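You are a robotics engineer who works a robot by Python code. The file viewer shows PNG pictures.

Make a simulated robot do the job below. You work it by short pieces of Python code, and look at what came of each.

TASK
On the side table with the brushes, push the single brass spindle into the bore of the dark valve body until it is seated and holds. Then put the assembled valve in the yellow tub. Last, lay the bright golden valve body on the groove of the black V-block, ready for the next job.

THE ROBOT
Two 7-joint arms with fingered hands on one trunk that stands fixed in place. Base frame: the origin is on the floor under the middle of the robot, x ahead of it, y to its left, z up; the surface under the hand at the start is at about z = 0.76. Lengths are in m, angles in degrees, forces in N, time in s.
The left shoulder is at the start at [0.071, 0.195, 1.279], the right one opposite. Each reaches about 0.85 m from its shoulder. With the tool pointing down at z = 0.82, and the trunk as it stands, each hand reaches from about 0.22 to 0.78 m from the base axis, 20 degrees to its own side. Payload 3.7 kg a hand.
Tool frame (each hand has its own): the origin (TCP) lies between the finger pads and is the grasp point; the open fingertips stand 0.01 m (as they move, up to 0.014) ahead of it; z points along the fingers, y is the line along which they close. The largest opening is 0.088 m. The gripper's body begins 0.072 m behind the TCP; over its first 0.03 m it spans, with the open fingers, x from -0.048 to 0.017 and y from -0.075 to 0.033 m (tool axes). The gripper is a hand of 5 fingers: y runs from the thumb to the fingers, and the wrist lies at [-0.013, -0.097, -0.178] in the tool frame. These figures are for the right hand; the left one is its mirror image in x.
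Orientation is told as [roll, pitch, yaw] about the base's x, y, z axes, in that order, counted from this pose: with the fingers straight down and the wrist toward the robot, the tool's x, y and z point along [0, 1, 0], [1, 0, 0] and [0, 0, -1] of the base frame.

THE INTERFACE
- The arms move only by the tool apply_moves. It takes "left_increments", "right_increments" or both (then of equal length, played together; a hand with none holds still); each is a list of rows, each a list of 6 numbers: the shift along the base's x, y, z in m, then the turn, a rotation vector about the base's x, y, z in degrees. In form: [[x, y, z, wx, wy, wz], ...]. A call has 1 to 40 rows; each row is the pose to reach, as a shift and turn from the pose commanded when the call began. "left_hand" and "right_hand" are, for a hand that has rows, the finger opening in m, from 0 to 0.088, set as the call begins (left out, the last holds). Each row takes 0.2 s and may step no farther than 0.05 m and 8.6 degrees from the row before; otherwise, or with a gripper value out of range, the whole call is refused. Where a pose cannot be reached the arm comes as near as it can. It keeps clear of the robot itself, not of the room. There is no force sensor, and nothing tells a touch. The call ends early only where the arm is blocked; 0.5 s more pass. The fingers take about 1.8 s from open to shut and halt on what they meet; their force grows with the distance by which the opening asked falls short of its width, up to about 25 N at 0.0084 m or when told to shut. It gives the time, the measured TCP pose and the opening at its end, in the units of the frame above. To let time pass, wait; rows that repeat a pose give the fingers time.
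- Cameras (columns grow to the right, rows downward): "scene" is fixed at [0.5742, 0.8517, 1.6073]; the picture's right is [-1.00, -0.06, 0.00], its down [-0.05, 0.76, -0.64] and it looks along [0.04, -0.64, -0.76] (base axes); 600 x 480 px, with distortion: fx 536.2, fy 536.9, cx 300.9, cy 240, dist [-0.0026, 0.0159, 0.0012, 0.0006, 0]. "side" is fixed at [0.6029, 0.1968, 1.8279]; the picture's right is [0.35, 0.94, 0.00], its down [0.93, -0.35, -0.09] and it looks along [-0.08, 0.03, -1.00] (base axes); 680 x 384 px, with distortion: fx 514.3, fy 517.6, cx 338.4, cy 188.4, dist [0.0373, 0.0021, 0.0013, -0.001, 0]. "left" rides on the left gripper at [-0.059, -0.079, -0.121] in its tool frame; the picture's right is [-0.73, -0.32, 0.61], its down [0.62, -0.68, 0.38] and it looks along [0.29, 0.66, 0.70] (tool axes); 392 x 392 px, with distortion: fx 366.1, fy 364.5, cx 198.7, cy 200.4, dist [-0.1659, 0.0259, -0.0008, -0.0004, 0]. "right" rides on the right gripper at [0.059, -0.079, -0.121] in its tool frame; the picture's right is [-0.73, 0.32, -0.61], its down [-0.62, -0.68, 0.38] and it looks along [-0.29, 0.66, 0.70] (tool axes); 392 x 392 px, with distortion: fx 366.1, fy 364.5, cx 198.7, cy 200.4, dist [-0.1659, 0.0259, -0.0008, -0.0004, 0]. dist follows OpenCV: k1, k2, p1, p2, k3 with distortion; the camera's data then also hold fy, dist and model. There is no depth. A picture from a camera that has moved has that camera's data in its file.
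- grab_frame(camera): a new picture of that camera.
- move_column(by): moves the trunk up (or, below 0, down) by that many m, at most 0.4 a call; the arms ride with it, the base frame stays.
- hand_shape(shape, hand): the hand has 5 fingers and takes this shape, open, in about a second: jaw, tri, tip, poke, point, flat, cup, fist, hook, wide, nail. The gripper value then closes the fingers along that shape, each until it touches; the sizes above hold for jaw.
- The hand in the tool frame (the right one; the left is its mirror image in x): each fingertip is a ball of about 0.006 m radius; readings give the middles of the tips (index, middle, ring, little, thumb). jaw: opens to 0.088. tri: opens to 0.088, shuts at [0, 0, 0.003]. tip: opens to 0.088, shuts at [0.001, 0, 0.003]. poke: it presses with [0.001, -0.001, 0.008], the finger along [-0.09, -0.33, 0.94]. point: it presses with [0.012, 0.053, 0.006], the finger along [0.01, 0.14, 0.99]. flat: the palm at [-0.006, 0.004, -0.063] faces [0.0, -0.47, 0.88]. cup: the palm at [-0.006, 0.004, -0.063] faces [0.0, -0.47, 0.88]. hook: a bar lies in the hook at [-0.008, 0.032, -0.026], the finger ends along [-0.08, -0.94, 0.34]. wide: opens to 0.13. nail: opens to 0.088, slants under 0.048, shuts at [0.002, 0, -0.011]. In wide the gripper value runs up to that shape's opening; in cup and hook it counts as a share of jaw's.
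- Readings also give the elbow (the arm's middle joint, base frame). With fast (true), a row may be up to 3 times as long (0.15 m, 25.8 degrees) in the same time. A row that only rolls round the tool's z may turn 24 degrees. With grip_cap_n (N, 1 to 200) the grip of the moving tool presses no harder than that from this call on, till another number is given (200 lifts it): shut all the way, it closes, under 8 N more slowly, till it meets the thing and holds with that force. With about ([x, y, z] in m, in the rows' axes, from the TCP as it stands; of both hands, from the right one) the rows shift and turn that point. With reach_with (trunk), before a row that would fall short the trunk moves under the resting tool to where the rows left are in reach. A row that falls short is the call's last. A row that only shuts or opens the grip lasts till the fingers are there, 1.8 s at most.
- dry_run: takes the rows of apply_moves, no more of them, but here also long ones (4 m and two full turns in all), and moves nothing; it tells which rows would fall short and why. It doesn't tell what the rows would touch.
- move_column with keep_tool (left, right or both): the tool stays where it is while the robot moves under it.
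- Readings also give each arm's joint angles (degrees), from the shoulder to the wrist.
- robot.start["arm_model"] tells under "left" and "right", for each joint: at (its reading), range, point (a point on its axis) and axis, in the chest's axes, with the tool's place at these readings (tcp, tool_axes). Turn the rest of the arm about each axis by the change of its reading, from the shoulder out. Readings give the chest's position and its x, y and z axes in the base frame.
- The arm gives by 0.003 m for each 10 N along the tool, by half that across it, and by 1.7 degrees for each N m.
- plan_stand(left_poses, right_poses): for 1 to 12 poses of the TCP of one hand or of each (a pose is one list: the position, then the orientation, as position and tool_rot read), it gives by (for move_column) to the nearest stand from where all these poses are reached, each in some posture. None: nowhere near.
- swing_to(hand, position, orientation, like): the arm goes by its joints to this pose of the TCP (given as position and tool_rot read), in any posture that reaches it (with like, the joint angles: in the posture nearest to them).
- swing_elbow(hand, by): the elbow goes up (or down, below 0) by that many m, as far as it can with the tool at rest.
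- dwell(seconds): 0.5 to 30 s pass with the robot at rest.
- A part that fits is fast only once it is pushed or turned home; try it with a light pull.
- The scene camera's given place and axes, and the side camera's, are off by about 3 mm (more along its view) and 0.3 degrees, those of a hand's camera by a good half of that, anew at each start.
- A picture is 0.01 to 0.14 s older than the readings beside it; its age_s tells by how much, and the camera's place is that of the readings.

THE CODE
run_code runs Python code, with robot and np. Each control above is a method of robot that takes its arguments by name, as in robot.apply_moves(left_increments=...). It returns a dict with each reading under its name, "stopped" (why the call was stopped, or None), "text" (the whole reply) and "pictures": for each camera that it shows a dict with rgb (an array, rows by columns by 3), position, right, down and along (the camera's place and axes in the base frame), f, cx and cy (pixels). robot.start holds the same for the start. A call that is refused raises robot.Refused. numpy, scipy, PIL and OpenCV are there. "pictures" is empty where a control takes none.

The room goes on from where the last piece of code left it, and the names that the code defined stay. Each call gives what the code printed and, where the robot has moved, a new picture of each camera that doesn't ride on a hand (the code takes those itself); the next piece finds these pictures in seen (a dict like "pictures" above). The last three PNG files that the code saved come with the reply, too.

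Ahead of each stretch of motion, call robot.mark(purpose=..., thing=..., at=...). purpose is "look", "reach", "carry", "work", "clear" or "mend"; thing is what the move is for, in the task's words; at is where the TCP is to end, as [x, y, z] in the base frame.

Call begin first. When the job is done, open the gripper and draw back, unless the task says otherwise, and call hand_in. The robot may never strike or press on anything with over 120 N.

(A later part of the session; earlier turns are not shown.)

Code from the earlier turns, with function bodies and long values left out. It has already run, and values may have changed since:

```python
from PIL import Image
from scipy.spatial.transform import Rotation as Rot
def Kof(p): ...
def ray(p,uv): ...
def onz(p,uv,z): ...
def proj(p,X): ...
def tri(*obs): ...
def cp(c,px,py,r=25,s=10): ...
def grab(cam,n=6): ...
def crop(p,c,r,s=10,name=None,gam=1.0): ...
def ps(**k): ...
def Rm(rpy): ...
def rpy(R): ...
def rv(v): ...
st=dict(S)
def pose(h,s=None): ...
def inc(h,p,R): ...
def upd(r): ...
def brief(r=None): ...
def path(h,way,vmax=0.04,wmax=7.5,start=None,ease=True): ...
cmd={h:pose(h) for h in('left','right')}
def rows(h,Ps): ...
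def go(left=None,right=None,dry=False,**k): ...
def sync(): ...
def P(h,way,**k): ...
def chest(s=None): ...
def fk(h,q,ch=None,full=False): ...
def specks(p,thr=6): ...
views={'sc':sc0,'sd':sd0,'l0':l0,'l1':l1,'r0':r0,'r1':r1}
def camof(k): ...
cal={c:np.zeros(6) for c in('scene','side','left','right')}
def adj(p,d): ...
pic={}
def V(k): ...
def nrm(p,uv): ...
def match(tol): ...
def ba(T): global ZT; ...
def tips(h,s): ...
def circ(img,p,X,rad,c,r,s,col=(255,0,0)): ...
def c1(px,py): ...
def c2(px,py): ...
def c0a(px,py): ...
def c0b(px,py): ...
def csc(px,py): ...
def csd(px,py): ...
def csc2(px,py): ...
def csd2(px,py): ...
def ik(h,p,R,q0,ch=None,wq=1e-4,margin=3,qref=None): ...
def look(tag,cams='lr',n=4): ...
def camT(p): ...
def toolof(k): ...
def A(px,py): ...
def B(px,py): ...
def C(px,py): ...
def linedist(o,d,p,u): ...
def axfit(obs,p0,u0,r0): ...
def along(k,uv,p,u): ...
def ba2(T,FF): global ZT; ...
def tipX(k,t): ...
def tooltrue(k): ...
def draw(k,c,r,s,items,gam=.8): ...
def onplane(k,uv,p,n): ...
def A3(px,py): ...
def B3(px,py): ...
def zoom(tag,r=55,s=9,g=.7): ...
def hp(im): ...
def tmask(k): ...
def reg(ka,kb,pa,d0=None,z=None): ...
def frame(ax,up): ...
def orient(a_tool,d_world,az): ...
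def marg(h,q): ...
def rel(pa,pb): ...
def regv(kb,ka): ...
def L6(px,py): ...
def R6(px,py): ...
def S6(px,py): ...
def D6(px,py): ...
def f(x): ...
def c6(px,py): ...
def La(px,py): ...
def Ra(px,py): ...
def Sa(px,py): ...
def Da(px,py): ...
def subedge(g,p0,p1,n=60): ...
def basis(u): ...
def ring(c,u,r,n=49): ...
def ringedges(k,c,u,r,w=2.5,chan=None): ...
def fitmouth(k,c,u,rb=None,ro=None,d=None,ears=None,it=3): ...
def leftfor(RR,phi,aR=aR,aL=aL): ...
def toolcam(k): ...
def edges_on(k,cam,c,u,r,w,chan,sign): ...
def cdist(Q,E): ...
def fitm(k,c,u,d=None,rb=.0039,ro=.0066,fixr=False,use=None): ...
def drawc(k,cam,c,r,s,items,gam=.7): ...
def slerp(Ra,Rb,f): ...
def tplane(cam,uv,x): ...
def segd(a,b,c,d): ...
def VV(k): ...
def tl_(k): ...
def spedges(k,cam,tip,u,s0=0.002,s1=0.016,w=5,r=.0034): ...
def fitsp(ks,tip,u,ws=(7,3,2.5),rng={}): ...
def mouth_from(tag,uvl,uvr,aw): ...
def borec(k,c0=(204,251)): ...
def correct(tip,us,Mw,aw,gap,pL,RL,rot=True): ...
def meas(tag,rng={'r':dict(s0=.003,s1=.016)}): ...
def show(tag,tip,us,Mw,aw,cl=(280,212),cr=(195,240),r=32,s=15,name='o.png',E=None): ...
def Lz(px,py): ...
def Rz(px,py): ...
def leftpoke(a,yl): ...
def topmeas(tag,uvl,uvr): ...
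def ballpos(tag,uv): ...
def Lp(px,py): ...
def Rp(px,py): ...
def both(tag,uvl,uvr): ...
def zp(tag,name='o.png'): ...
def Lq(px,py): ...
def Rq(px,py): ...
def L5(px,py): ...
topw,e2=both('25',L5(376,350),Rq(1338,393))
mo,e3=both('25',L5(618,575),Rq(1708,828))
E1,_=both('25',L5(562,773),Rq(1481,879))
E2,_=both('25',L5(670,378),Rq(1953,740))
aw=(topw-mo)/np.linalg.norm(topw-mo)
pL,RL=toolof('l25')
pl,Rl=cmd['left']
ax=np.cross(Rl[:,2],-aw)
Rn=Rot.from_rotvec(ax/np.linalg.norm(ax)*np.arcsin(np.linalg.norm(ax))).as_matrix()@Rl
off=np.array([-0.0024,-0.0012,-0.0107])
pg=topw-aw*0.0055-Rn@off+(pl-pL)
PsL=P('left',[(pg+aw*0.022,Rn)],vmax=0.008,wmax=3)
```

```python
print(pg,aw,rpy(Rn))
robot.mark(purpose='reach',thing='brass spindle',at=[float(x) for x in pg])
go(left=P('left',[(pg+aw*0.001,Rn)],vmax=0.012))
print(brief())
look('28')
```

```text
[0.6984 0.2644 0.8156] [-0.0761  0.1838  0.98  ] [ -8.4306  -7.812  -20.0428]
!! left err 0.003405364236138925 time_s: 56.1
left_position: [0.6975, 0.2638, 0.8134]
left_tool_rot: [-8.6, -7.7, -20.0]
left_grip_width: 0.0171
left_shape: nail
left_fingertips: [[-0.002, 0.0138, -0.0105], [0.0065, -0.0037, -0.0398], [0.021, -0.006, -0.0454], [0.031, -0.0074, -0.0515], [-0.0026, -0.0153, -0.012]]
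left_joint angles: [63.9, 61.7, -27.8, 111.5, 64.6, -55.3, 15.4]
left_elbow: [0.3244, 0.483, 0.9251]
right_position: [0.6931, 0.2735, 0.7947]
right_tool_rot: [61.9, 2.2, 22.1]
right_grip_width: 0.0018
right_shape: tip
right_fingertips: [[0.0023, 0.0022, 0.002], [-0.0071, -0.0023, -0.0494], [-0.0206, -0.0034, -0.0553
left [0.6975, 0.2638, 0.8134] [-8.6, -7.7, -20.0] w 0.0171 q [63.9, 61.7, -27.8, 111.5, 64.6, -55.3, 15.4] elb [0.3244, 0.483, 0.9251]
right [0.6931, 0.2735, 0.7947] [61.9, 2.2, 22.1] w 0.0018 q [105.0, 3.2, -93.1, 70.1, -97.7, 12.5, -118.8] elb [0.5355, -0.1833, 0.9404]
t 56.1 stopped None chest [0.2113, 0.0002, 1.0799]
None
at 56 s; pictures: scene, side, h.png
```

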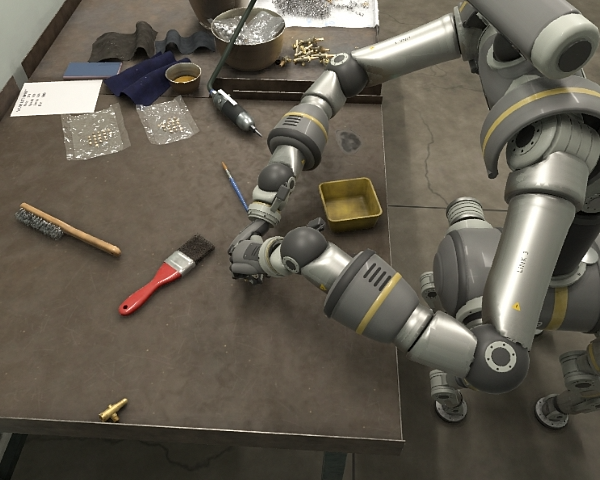

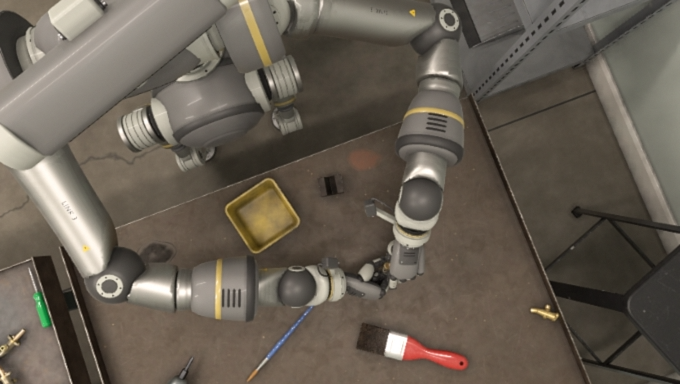

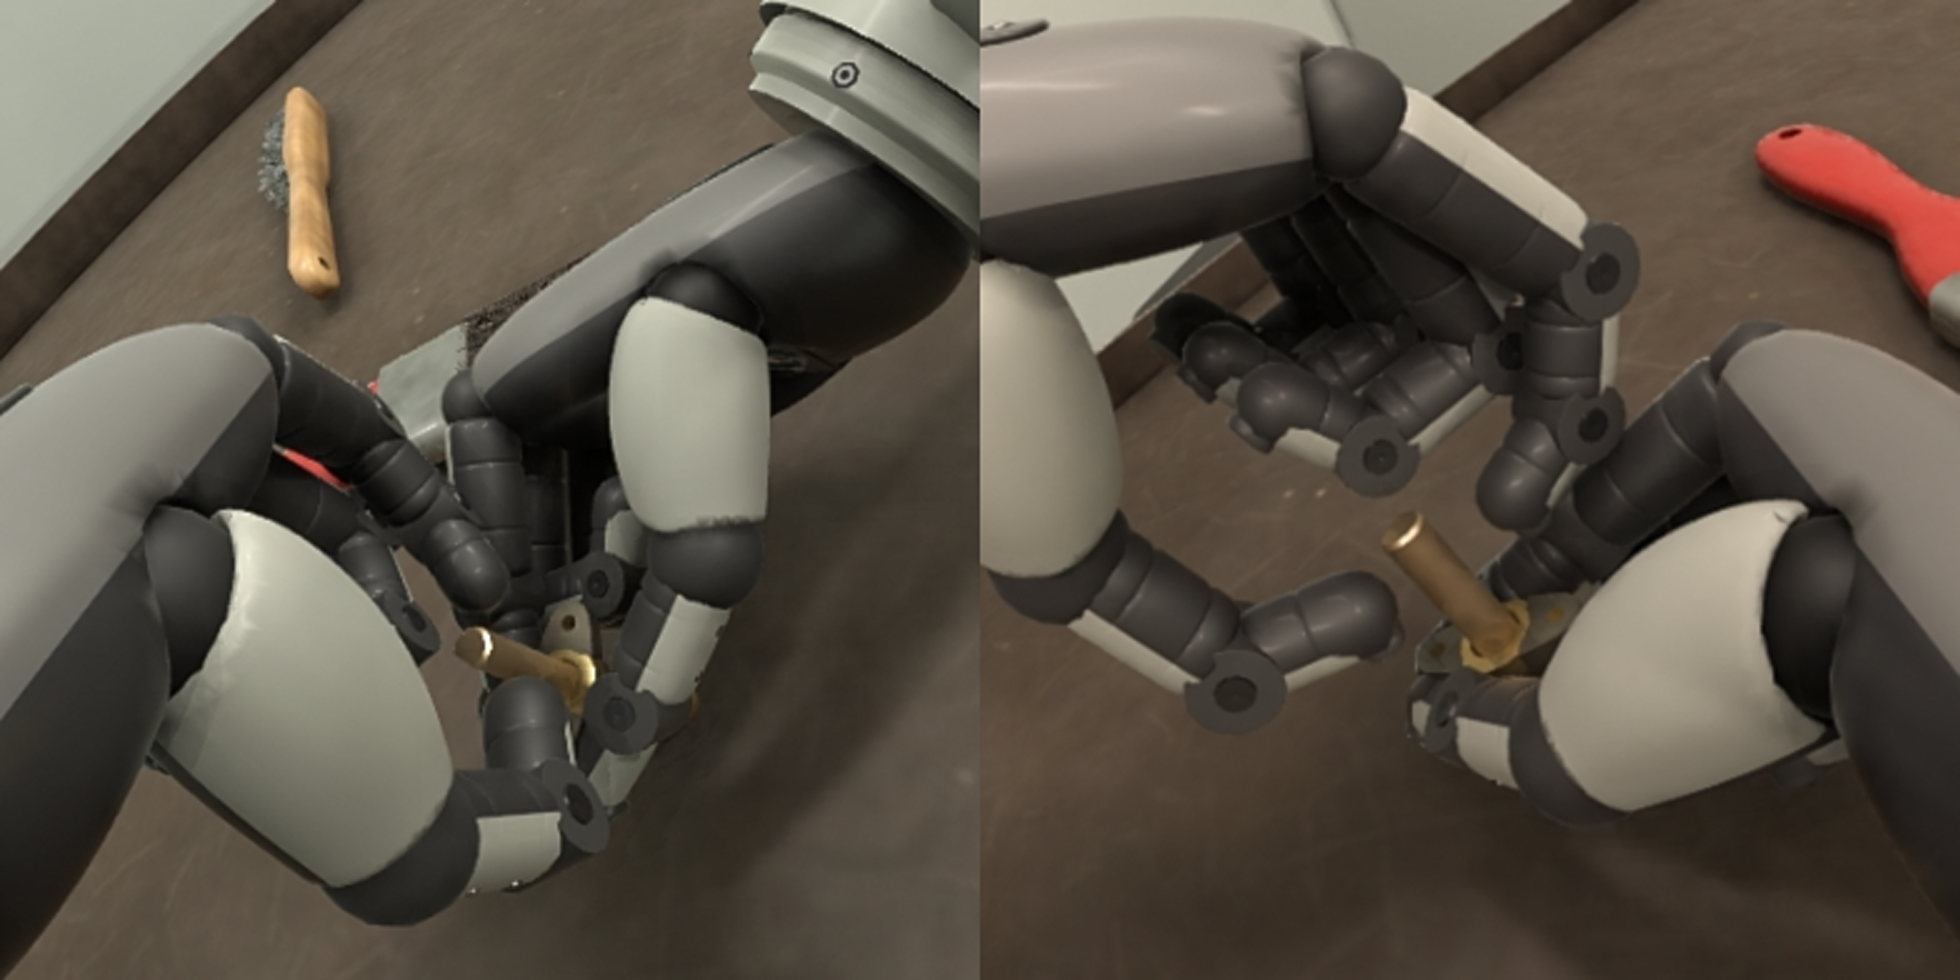

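```python
def uvl(x,y): return c6(x,y)
def uvr(x,y): return c6(x-980,y)
top=both('28',uvl(474,648),uvr(1402,531))
thb=both('28',uvl(526,716),uvr(1355,615))
idx=both('28',uvl(474,577),uvr(1514,491))
m_=both('28',uvl(572,680),uvr(1493,640))
print(top,thb,idx,m_)
def g(x): return x[0] if isinstance(x,tuple) else x
p,R=pose('left')
mid=(g(thb)+g(idx))/2
print('top rel mid (tool)',R.T@(g(top)-mid),'mouth rel',R.T@(g(m_)-mid),'mid in tool',R.T@(mid-p))
```

```text
(array([0.6951, 0.2672, 0.8297]), [0.0002, 0.0002]) (array([0.6829, 0.2693, 0.8237]), [0.0003, 0.0003]) (array([0.7098, 0.2589, 0.8266]), [0.0002, 0.0002]) (array([0.6955, 0.2608, 0.8066]), [0.0001, 0.0001])
top rel mid (tool) [ 0.0018 -0.0016 -0.0051] mouth rel [-0.0006 -0.0022  0.0187] mid in tool [-0.0019  0.0004 -0.0116]
at 56 s; pictures: none, as the robot has not moved
```

```python
p0,R0=cmd['left']
p1=p0+R0@np.array([0.0011,-0.0012,0])
robot.mark(purpose='work',thing='brass spindle (light pull)',at=[float(x) for x in p1+aw*0.004])
go(left=[(p1,R0)],left_hand=0.0,grip_cap_n=3)
print(brief())
look('29')
```

```text
left [0.6975, 0.2649, 0.8149] [-8.6, -7.8, -20.0] w 0.0087 q [63.8, 61.9, -27.7, 111.4, 65.0, -55.1, 15.1] elb [0.3253, 0.4805, 0.9313]
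right [0.6931, 0.2734, 0.7947] [61.9, 2.2, 22.1] w 0.0018 q [105.0, 3.2, -93.1, 70.1, -97.6, 12.5, -118.9] elb [0.5355, -0.1833, 0.9404]
t 56.8 stopped None chest [0.2112, 0.0002, 1.0799]
None
at 57 s; pictures: scene, side, h.png
```

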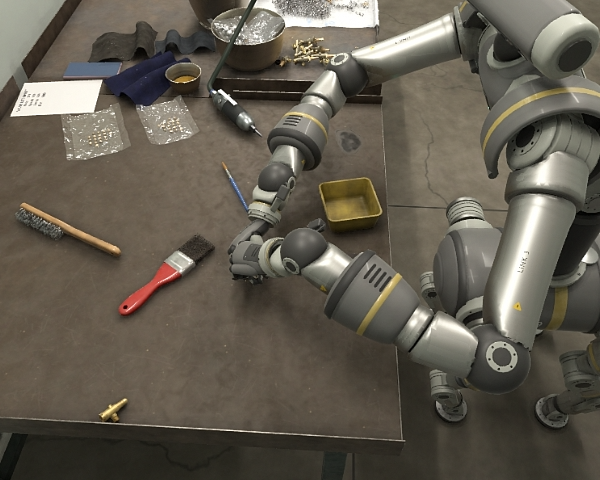

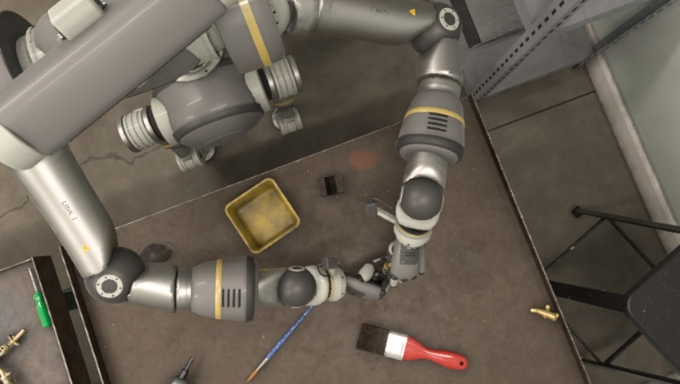

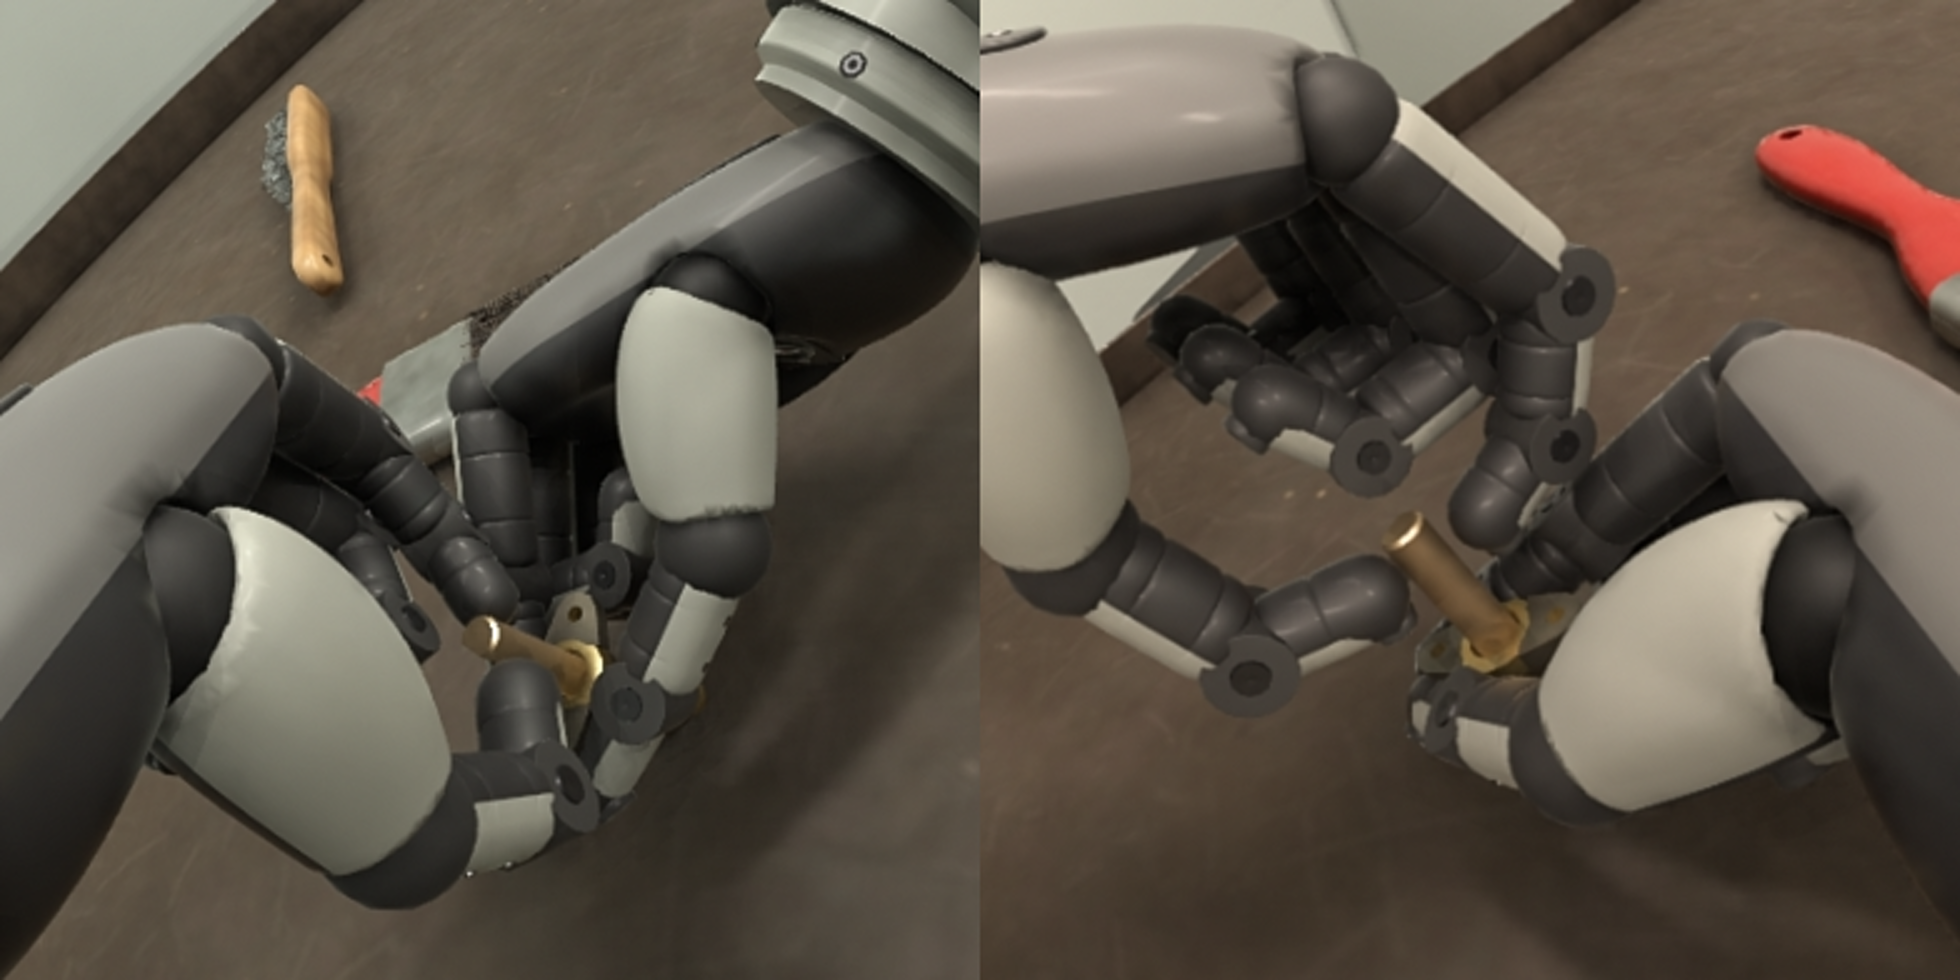

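```python
p1,R0=cmd['left']
go(left=[(p1,R0)]*3+[(p1+aw*d,R0) for d in (0.001,0.002,0.003,0.004)],left_hand=0.0)
print(brief())
look('30')
a=crop(views['r29'],(190,235),50,8); b=crop(views['r30'],(190,235),50,8)
Image.fromarray(np.hstack([a,b])).save('c.png')
```

```text
left [0.6975, 0.266, 0.818] [-8.6, -7.7, -20.0] w 0.004 q [64.1, 62.1, -27.5, 111.5, 65.4, -55.5, 15.1] elb [0.3285, 0.4822, 0.9309]
right [0.6931, 0.2736, 0.795] [61.9, 2.2, 22.1] w 0.0022 q [105.0, 3.1, -93.1, 70.1, -97.7, 12.6, -118.7] elb [0.5355, -0.1833, 0.9404]
t 58.7 stopped None chest [0.2113, 0.0002, 1.0799]
None
at 59 s; pictures: scene, side, h.png, c.png
```

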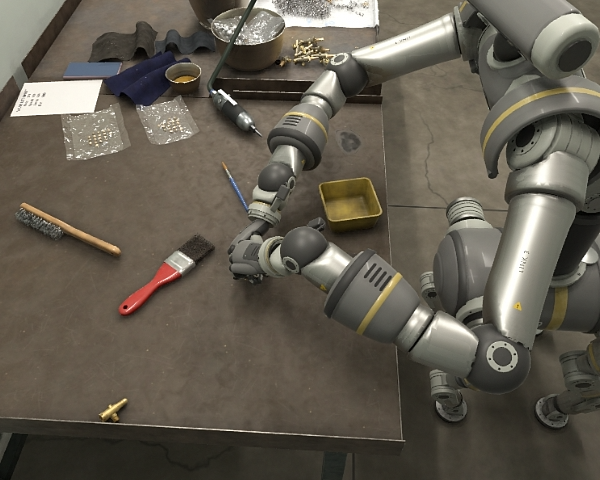

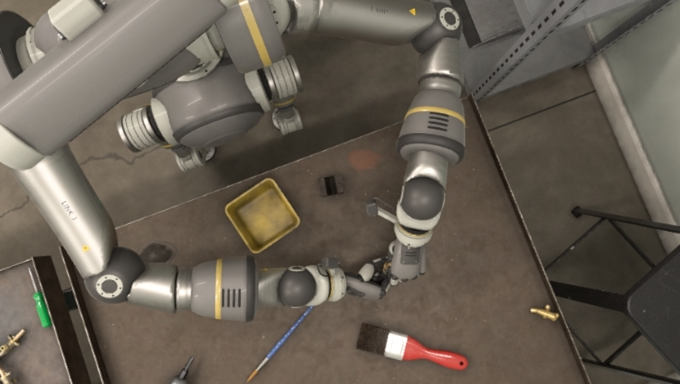

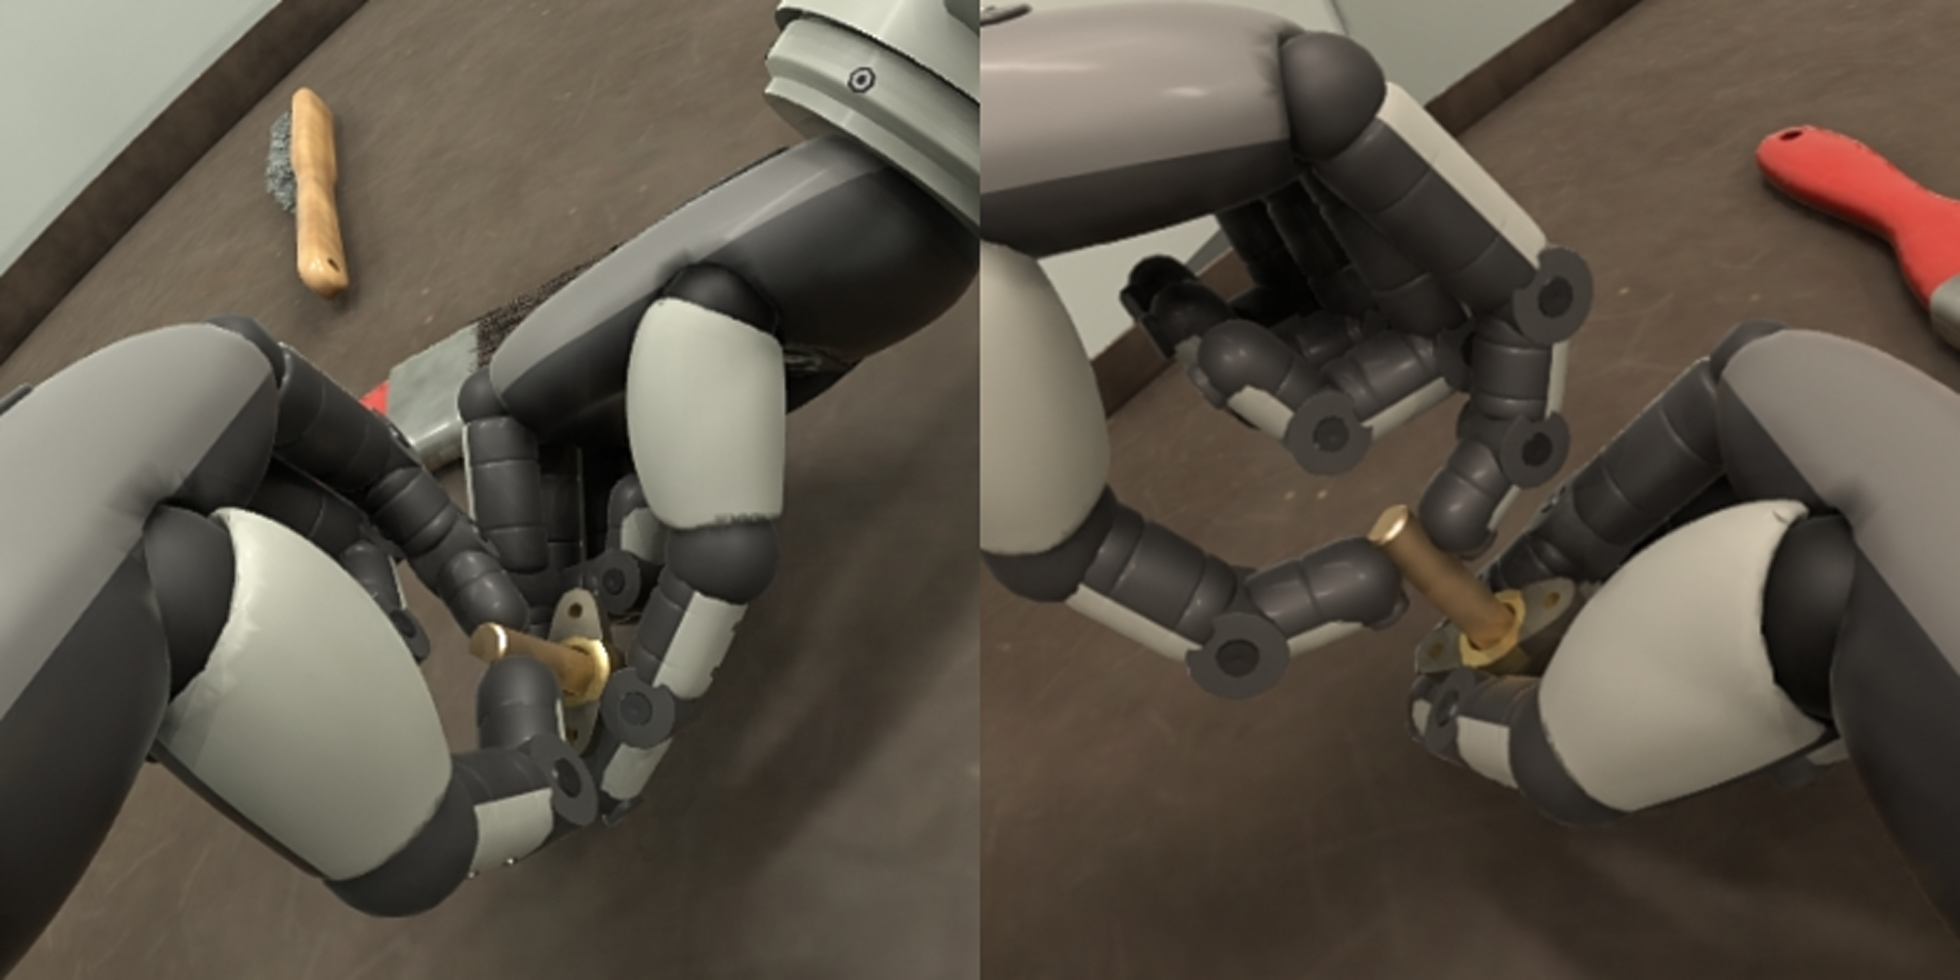

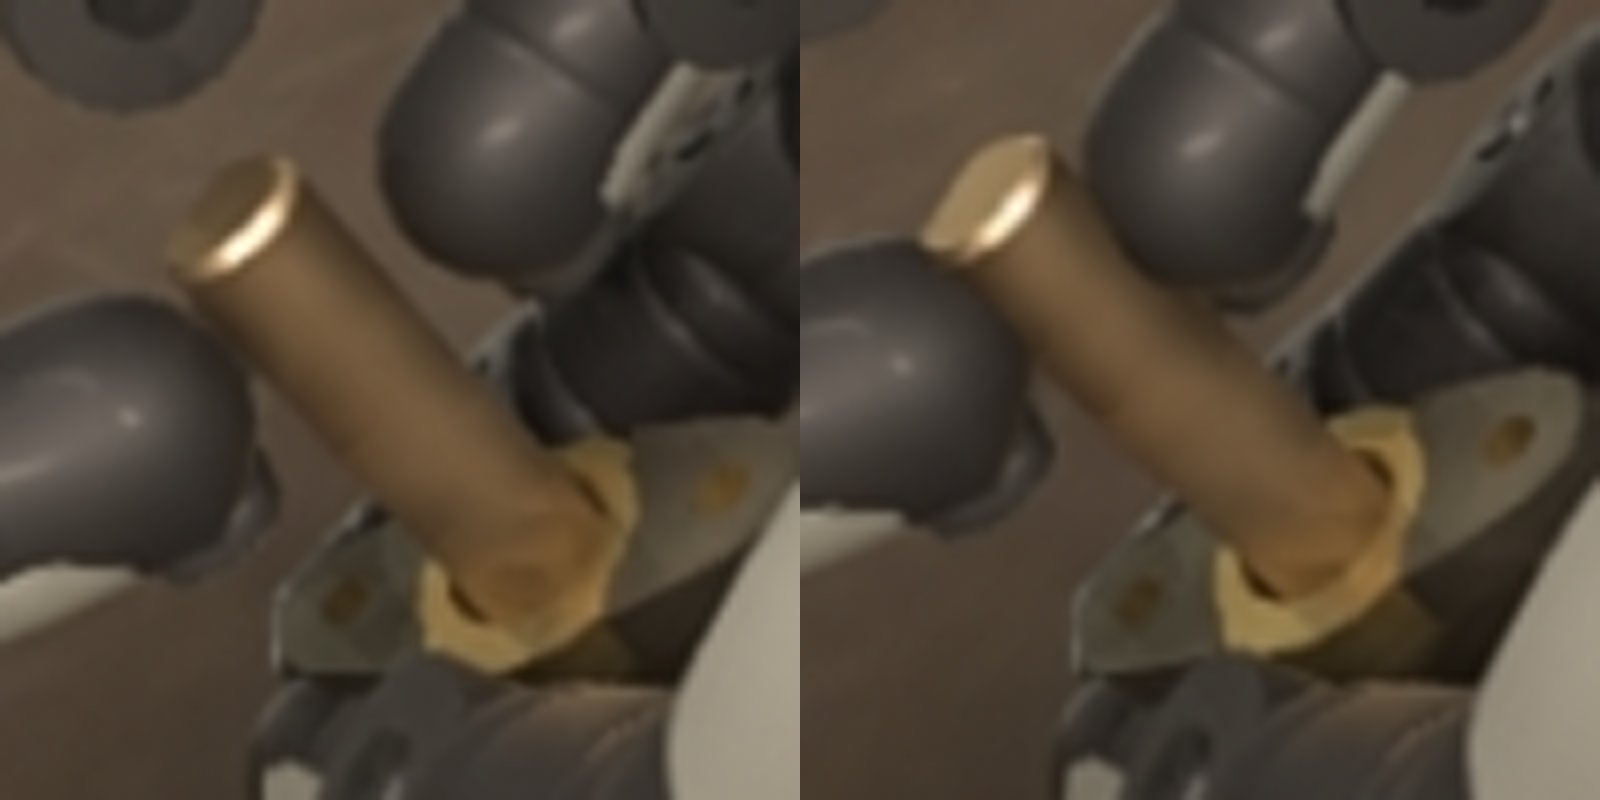

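```python
a=crop(views['l29'],(215,262),40,10); b=crop(views['l30'],(215,262),40,10)
Image.fromarray(np.hstack([a,b])).save('c.png')
a=crop(views['r29'],(188,235),40,10); b=crop(views['r30'],(188,235),40,10)
Image.fromarray(np.hstack([a,b])).save('d.png')
```

```text
at 59 s; pictures: c.png, d.png
```

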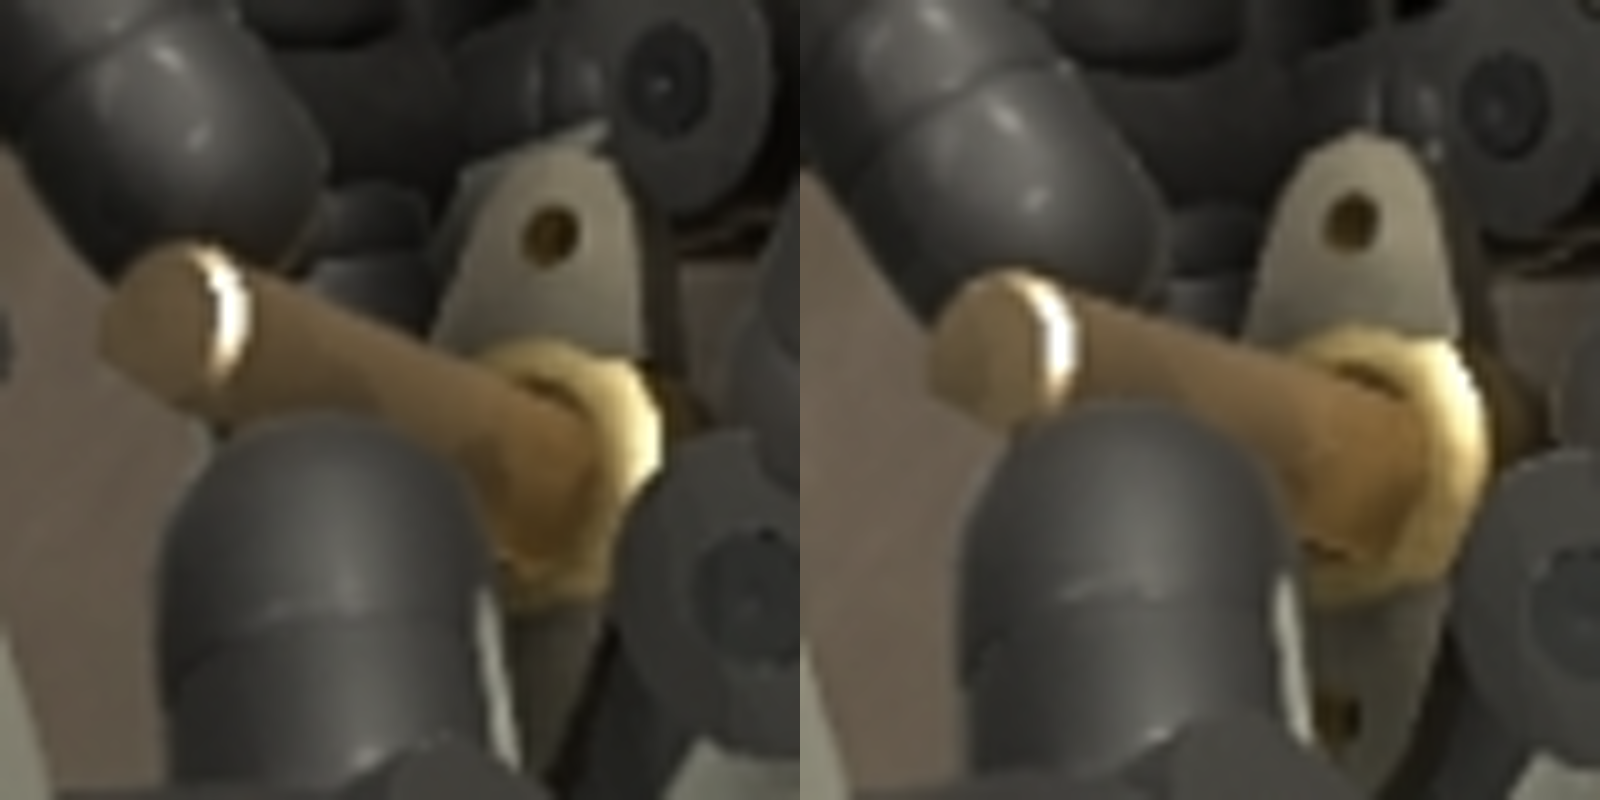

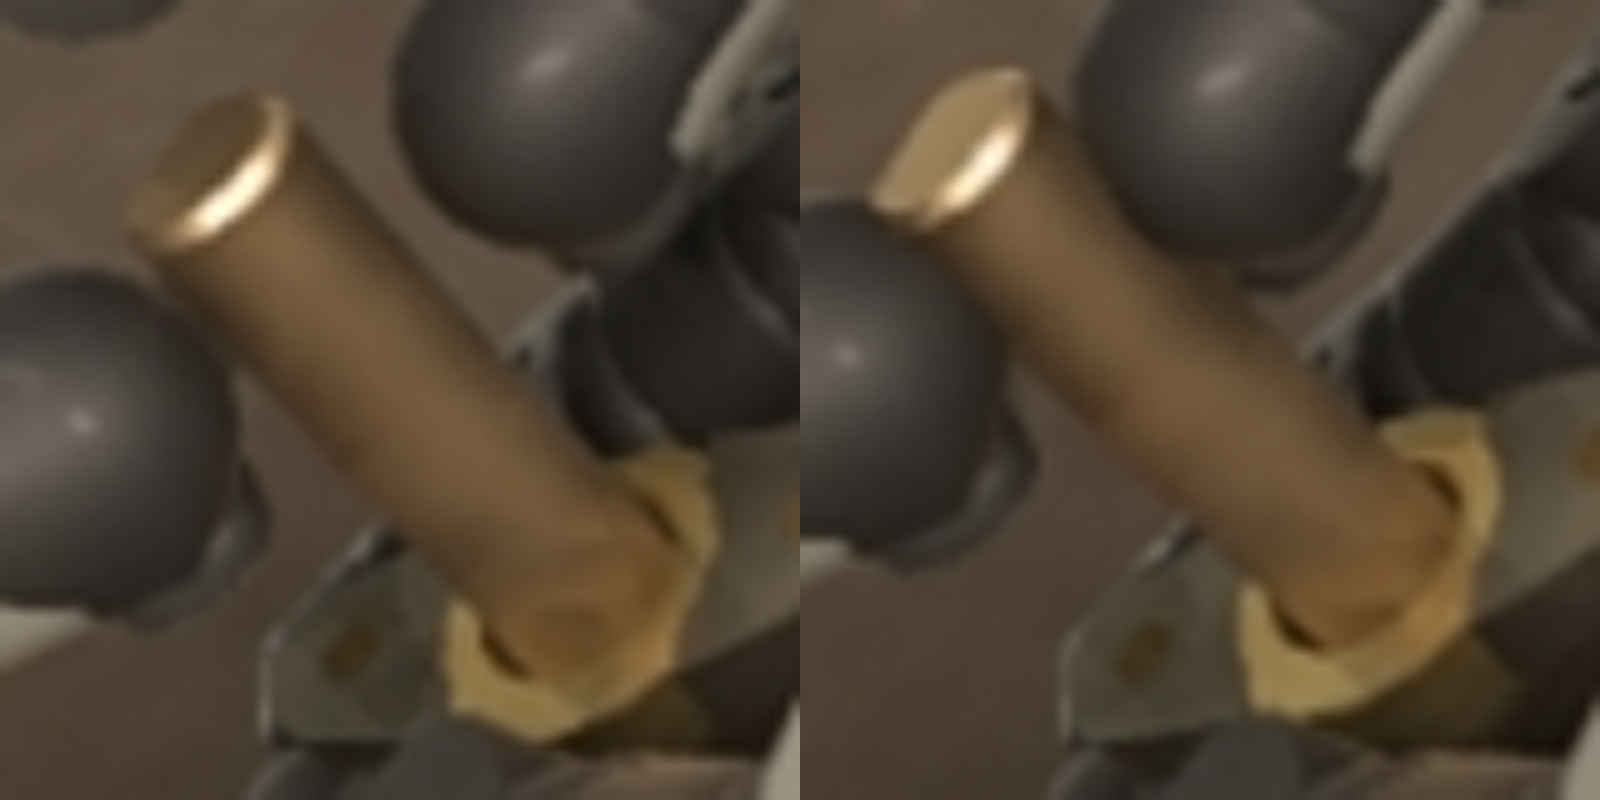

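```python
cl=(215,262); cr=(188,235)
def B(tag,l,r): return both(tag,cp(cl,*l,40,10),cp(cr,*r,40,10))
t29=B('29',(170,325),(210,168)); m29=B('29',(525,470),(580,580))
t30=B('30',(200,350),(152,145)); m30=B('30',(545,460),(572,555))
for t,m in((t29,m29),(t30,m30)):
    d=t[0]-m[0]; print(t,m,np.linalg.norm(d),d/np.linalg.norm(d))
print('top moved',t30[0]-t29[0],'mouth moved',m30[0]-m29[0])
```

```text
(array([0.6949, 0.2667, 0.8302]), [0.0, 0.0]) (array([0.6967, 0.2617, 0.8065]), [0.0002, 0.0002]) 0.024310636991553315 [-0.0764  0.2062  0.9755]
(array([0.6932, 0.2663, 0.8336]), [0.0001, 0.0001]) (array([0.6964, 0.2605, 0.8099]), [0.0001, 0.0001]) 0.02462508412149923 [-0.1295  0.2386  0.9624]
top moved [-0.0016 -0.0004  0.0034] mouth moved [-0.0003 -0.0013  0.0034]
at 59 s; pictures: none, as the robot has not moved
```

```python
views['sc30']=grab('scene',10); views['sd30']=grab('side',10)
print(list(views.keys())); print(list(pic.keys())); print(cal)
G=np.array([0.892,0.523,0.768])
ok=[]
for k in views:
    try:
        p=VV(k); uv=proj(p,G)
        H,W=p['rgb'].shape[:2]
        if 5<uv[0]<W-5 and 5<uv[1]<H-5 and (G-p['position'])@p['along']>0: ok.append((k,uv,np.linalg.norm(G-p['position'])))
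    except Exception as e: print(k,e)
for o in ok: print(o)
```

```text
', 'l0', 'l1', 'r0', 'r1', 'l2', 'r2', 'sc2', 'sd2', 'l3', 'r3', 'l4', 'r4', 'l5', 'r5', 'sc5', 'sd5', 'l6', 'r6', 'sc6', 'sd6', 'l7', 'r7', 'l8', 'r8', 'l9', 'r9', 'l10', 'r10', 'sc10', 'sd10', 'l11', 'r11', 'l12', 'l13', 'l14', 'r14', 'l15', 'r15', 'l16', 'r16', 'l17', 'r17', 'l18', 'r18', 'l19', 'r19', 'l20', 'r20', 'sc20', 'sd20', 'l21', 'r21', 'l22', 'r22', 'l23', 'r23', 'l24', 'r24', 'l25', 'r25', 'l26', 'r26', 'l27', 'r27', 'l28', 'r28', 'l29', 'r29', 'l30', 'r30', 'sc30', 'sd30']
['l0', 'l1', 'r0', 'r1', 'l2', 'r2', 'l3', 'r3', 'l6', 'r6', 'l5', 'r5', 'r7', 'l7', 'r8', 'r9', 'r10', 'l10', 'l11', 'l12', 'l13']
{'scene': array([-0.0005, -0.0016,  0.0001, -0.0048,  0.0023,  0.0018]), 'side': array([ 0.0004,  0.0015,  0.0019, -0.0031, -0.0019,  0.0005]), 'left': array([-0.    ,  0.001 , -0.0008,  0.0018,  0.0017,  0.0017]), 'right': array([-0.0019, -0.0004, -0.0022, -0.0016, -0.0019, -0.0013])}
sc The truth value of an array with more than one element is ambiguous. Use a.any() or a.all()
sd The truth value of an array with more than one element is ambiguous. Use a.any() or a.all()
l0 The truth value of an array with more than one element is ambiguous. Use a.any() or a.all()
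l1 The truth value of an array with more than one element is ambiguous. Use a.any() or a.all()
r0 The truth value of an array with more than one element is ambiguous. Use a.any() or a.all()
r1 The truth value of an array with more than one element is ambiguous. Use a.any() or a.all()
l2 The truth value of an array with more than one element is ambiguous. Use a.any() or a.all()
r2 The truth value of an array with more than one element is ambiguous. Use a.any() or a.all()
sc2 The truth value of an array with more than one element is ambiguous. Use a.any() or a.all()
sd2 The truth value of an array with more than one element is ambiguous. Use a.any() or a.all()
l3 The truth value of an array with more than one element is ambiguous. Use a.any() or a.all()
r3 The truth value of an array with more than one element is ambiguous. Use a.any() or a.all()
l4 The truth value of an array with more than one element is ambiguous. Use a.any() or a.all()
r4 The truth value of an array with more than one element is ambiguous. Use a.any() or a.all()
l5 The truth value of an array with more than one element is ambiguous. Use a.any() or a.all()
r5 The truth value of an array with more than one element is ambiguous. Use a.any() or a.all()
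sc5 The truth value of an array with more than one element is ambiguous. Use a.any() or a.all()
sd5 The truth value of an array with more than one element is ambiguous. Use a.any() or a.all()
l6 The truth value of an array with more than one element is ambiguous. Use a.any() or a.all()
r6 The truth value of an array with more than one element is ambiguous. Use a.any() or a.all()
sc6 The truth value of an array with more than one element is ambiguous. Use a.any() or a.all()
sd6 The truth value of an array with more than one element is ambiguous. Use a.any() or a.all()
l7 The truth value of an array with more than one element is ambiguous. Use a.any() or a.all()
r7 The truth value of an array with more than one element is ambiguous. Use a.any() or a.all()
l8 The truth value of an array with more than one element is ambiguous. Use a.any() or a.all()
r8 The truth value of an array with more than one element is ambiguous. Use a.any() or a.all()
l9 The truth value of an array with more than one element is ambiguous. Use a.any() or a.all()
r9 The truth value of an array with more than one element is ambiguous. Use a.any() or a.all()
l10 The truth value of an array with more than one element is ambiguous. Use a.any() or a.all()
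r10 The truth value of an array with more than one element is ambiguous. Use a.any() or a.all()
sc10 The truth value of an array with more than one element is ambiguous. Use a.any() or a.all()
sd10 The truth value of an array with more than one element is ambiguous. Use a.any() or a.all()
l11 The truth value of an array with more than one element is ambiguous. Use a.any() or a.all()
r11 The truth value of an array with more than one element is ambiguous. Use a.any() or a.all()
l12 The truth value of an array with more than one element is ambiguous. Use a.any() or a.all()
l13 The truth value of an array with more than one element is ambiguous. Use a.any() or a.all()
l14 The truth value of an array with more than one element is ambiguous. Use a.any() or a.all()
r14 The truth value of an array with more than one element is ambiguous. Use a.any() or a.all()
l15 The truth value of an array with more than one element is ambiguous. Use a.any() or a.all()
r15 The truth value of an array with more than one element is ambiguous. Use a.any() or a.all()
l16 The truth value of an array with more than one element is ambiguous. Use a.any() or a.all()
r16 The truth value of an array with more than one element is ambiguous. Use a.any() or a.all()
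l17 The truth value of an array with more than one element is ambiguous. Use a.any() or a.all()
r17 The truth value of an array with more than one element is ambiguous. Use a.any() or a.all()
l18 The truth value of an array with more than one element is ambiguous. Use a.any() or a.all()
r18 The truth value of an array with more than one element is ambiguous. Use a.any() or a.all()
l19 The truth value of an array with more than one element is ambiguous. Use a.any() or a.all()
r19 The truth value of an array with more than one element is ambiguous. Use a.any() or a.all()
l20 The truth value of an array with more than one element is ambiguous. Use a.any() or a.all()
r20 The truth value of an array with more than one element is ambiguous. Use a.any() or a.all()
sc20 The truth value of an array with more than one element is ambiguous. Use a.any() or a.all()
sd20 The truth value of an array with more than one element is ambiguous. Use a.any() or a.all()
l21 The truth value of an array with more than one element is ambiguous. Use a.any() or a.all()
r21 The truth value of an array with more than one element is ambiguous. Use a.any() or a.all()
l22 The truth value of an array with more than one element is ambiguous. Use a.any() or a.all()
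r22 The truth value of an array with more than one element is ambiguous. Use a.any() or a.all()
l23 The truth value of an array with more than one element is ambiguous. Use a.any() or a.all()
r23 The truth value of an array with more than one element is ambiguous. Use a.any() or a.all()
l24 The truth value of an array with more than one element is ambiguous. Use a.any() or a.all()
r24 The truth value of an array with more than one element is ambiguous. Use a.any() or a.all()
l25 The truth value of an array with more than one element is ambiguous. Use a.any() or a.all()
r25 The truth value of an array with more than one element is ambiguous. Use a.any() or a.all()
l26 The truth value of an array with more than one element is ambiguous. Use a.any() or a.all()
r26 The truth value of an array with more than one element is ambiguous. Use a.any() or a.all()
l27 The truth value of an array with more than one element is ambiguous. Use a.any() or a.all()
r27 The truth value of an array with more than one element is ambiguous. Use a.any() or a.all()
l28 The truth value of an array with more than one element is ambiguous. Use a.any() or a.all()
r28 The truth value of an array with more than one element is ambiguous. Use a.any() or a.all()
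l29 The truth value of an array with more than one element is ambiguous. Use a.any() or a.all()
r29 The truth value of an array with more than one element is ambiguous. Use a.any() or a.all()
l30 The truth value of an array with more than one element is ambiguous. Use a.any() or a.all()
r30 The truth value of an array with more than one element is ambiguous. Use a.any() or a.all()
sc30 The truth value of an array with more than one element is ambiguous. Use a.any() or a.all()
sd30 The truth value of an array with more than one element is ambiguous. Use a.any() or a.all()
at 59 s; pictures: none, as the robot has not moved
```

```python
def pj(p,X): return np.asarray(proj(p,X)).reshape(-1,2)[0]
ok=[]
for k in views:
    p=VV(k); uv=pj(p,G)
    H,W=p['rgb'].shape[:2]
    d=G-p['position']
    if 5<uv[0]<W-5 and 5<uv[1]<H-5 and d@p['along']>0.7*np.linalg.norm(d): ok.append((k,uv,np.linalg.norm(d)))
for o in ok: print(o)
```

```text
('sc', array([116.0077, 409.9125]), np.float64(0.9560043851156479))
('sd', array([541.9932, 310.6618]), np.float64(1.143879269473278))
('l0', array([122.2535, 107.5513]), np.float64(0.7732899805570782))
('l1', array([ 47.5979, 116.1538]), np.float64(0.5151685448494644))
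('sc2', array([116.0077, 409.9125]), np.float64(0.9560043851156479))
('sd2', array([541.9932, 310.6618]), np.float64(1.143879269473278))
('sc5', array([116.0077, 409.9125]), np.float64(0.9560043851156479))
('sd5', array([541.9932, 310.6618]), np.float64(1.143879269473278))
('l6', array([ 9.2362, 94.1881]), np.float64(0.4773649697848983))
('sc6', array([116.0077, 409.9125]), np.float64(0.9560043851156479))
('sd6', array([541.9932, 310.6618]), np.float64(1.143879269473278))
('l7', array([ 8.9651, 93.9519]), np.float64(0.47723502393508205))
('l8', array([ 7.5805, 93.0127]), np.float64(0.4769813547307287))
('l9', array([ 7.6847, 93.1043]), np.float64(0.4771029425893769))
('l10', array([ 8.828 , 93.6697]), np.float64(0.4770836420455362))
('sc10', array([116.0077, 409.9125]), np.float64(0.9560043851156479))
('sd10', array([541.9932, 310.6618]), np.float64(1.143879269473278))
('l11', array([ 36.7779, 111.4582]), np.float64(0.490404368156824))
('l12', array([18.7425, 96.3984]), np.float64(0.48061990164603796))
('l13', array([19.0112, 96.0455]), np.float64(0.4803592652326421))
('l14', array([ 37.9811, 107.1935]), np.float64(0.4874132681162346))
('r15', array([118.7557,  92.0039]), np.float64(0.536290678724137))
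('r16', array([118.7165,  91.8814]), np.float64(0.5361447424493253))
('r17', array([118.6605,  91.7585]), np.float64(0.5360930349420777))
('r18', array([118.6093,  91.6165]), np.float64(0.5360845682588123))
('r19', array([118.7379,  91.9932]), np.float64(0.5361962252240858))
('r20', array([165.2693,  86.0659]), np.float64(0.4511402925891183))
('sc20', array([116.0077, 409.9125]), np.float64(0.9560043851156479))
('sd20', array([541.9932, 310.6618]), np.float64(1.143879269473278))
('r21', array([161.5172,  79.4835]), np.float64(0.4481608641912211))
('r22', array([161.3988,  79.4308]), np.float64(0.44810665207528444))
('r23', array([161.254,  79.617]), np.float64(0.4487839775375315))
('r24', array([161.2437,  78.2911]), np.float64(0.44826935460279144))
('r25', array([160.8206,  79.5988]), np.float64(0.4479154867241985))
('r26', array([160.8803,  79.0563]), np.float64(0.4476871399426294))
('r27', array([160.8803,  79.0563]), np.float64(0.4476871399426294))
('r28', array([160.8271,  79.1331]), np.float64(0.4477965250351967))
('r29', array([160.918 ,  79.1448]), np.float64(0.44785057260336847))
('r30', array([161.0788,  79.311 ]), np.float64(0.44778715933810737))
('sc30', array([116.0077, 409.9125]), np.float64(0.9560043851156479))
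('sd30', array([541.9932, 310.6618]), np.float64(1.143879269473278))
at 59 s; pictures: none, as the robot has not moved
```

```python
keys=['sc30','sd30','l1','l11','l14','r20']
cen={k:np.round(pj(VV(k),G)).astype(int) for k in keys}
ims=[crop(views[k],cen[k],27,10,gam=0.8) for k in keys]
Image.fromarray(np.vstack([np.hstack(ims[:3]),np.hstack(ims[3:])])).save('c.png')
print(cen)
```

```text
{'sc30': array([116, 410]), 'sd30': array([542, 311]), 'l1': array([ 48, 116]), 'l11': array([ 37, 111]), 'l14': array([ 38, 107]), 'r20': array([165,  86])}
at 59 s; pictures: c.png
```

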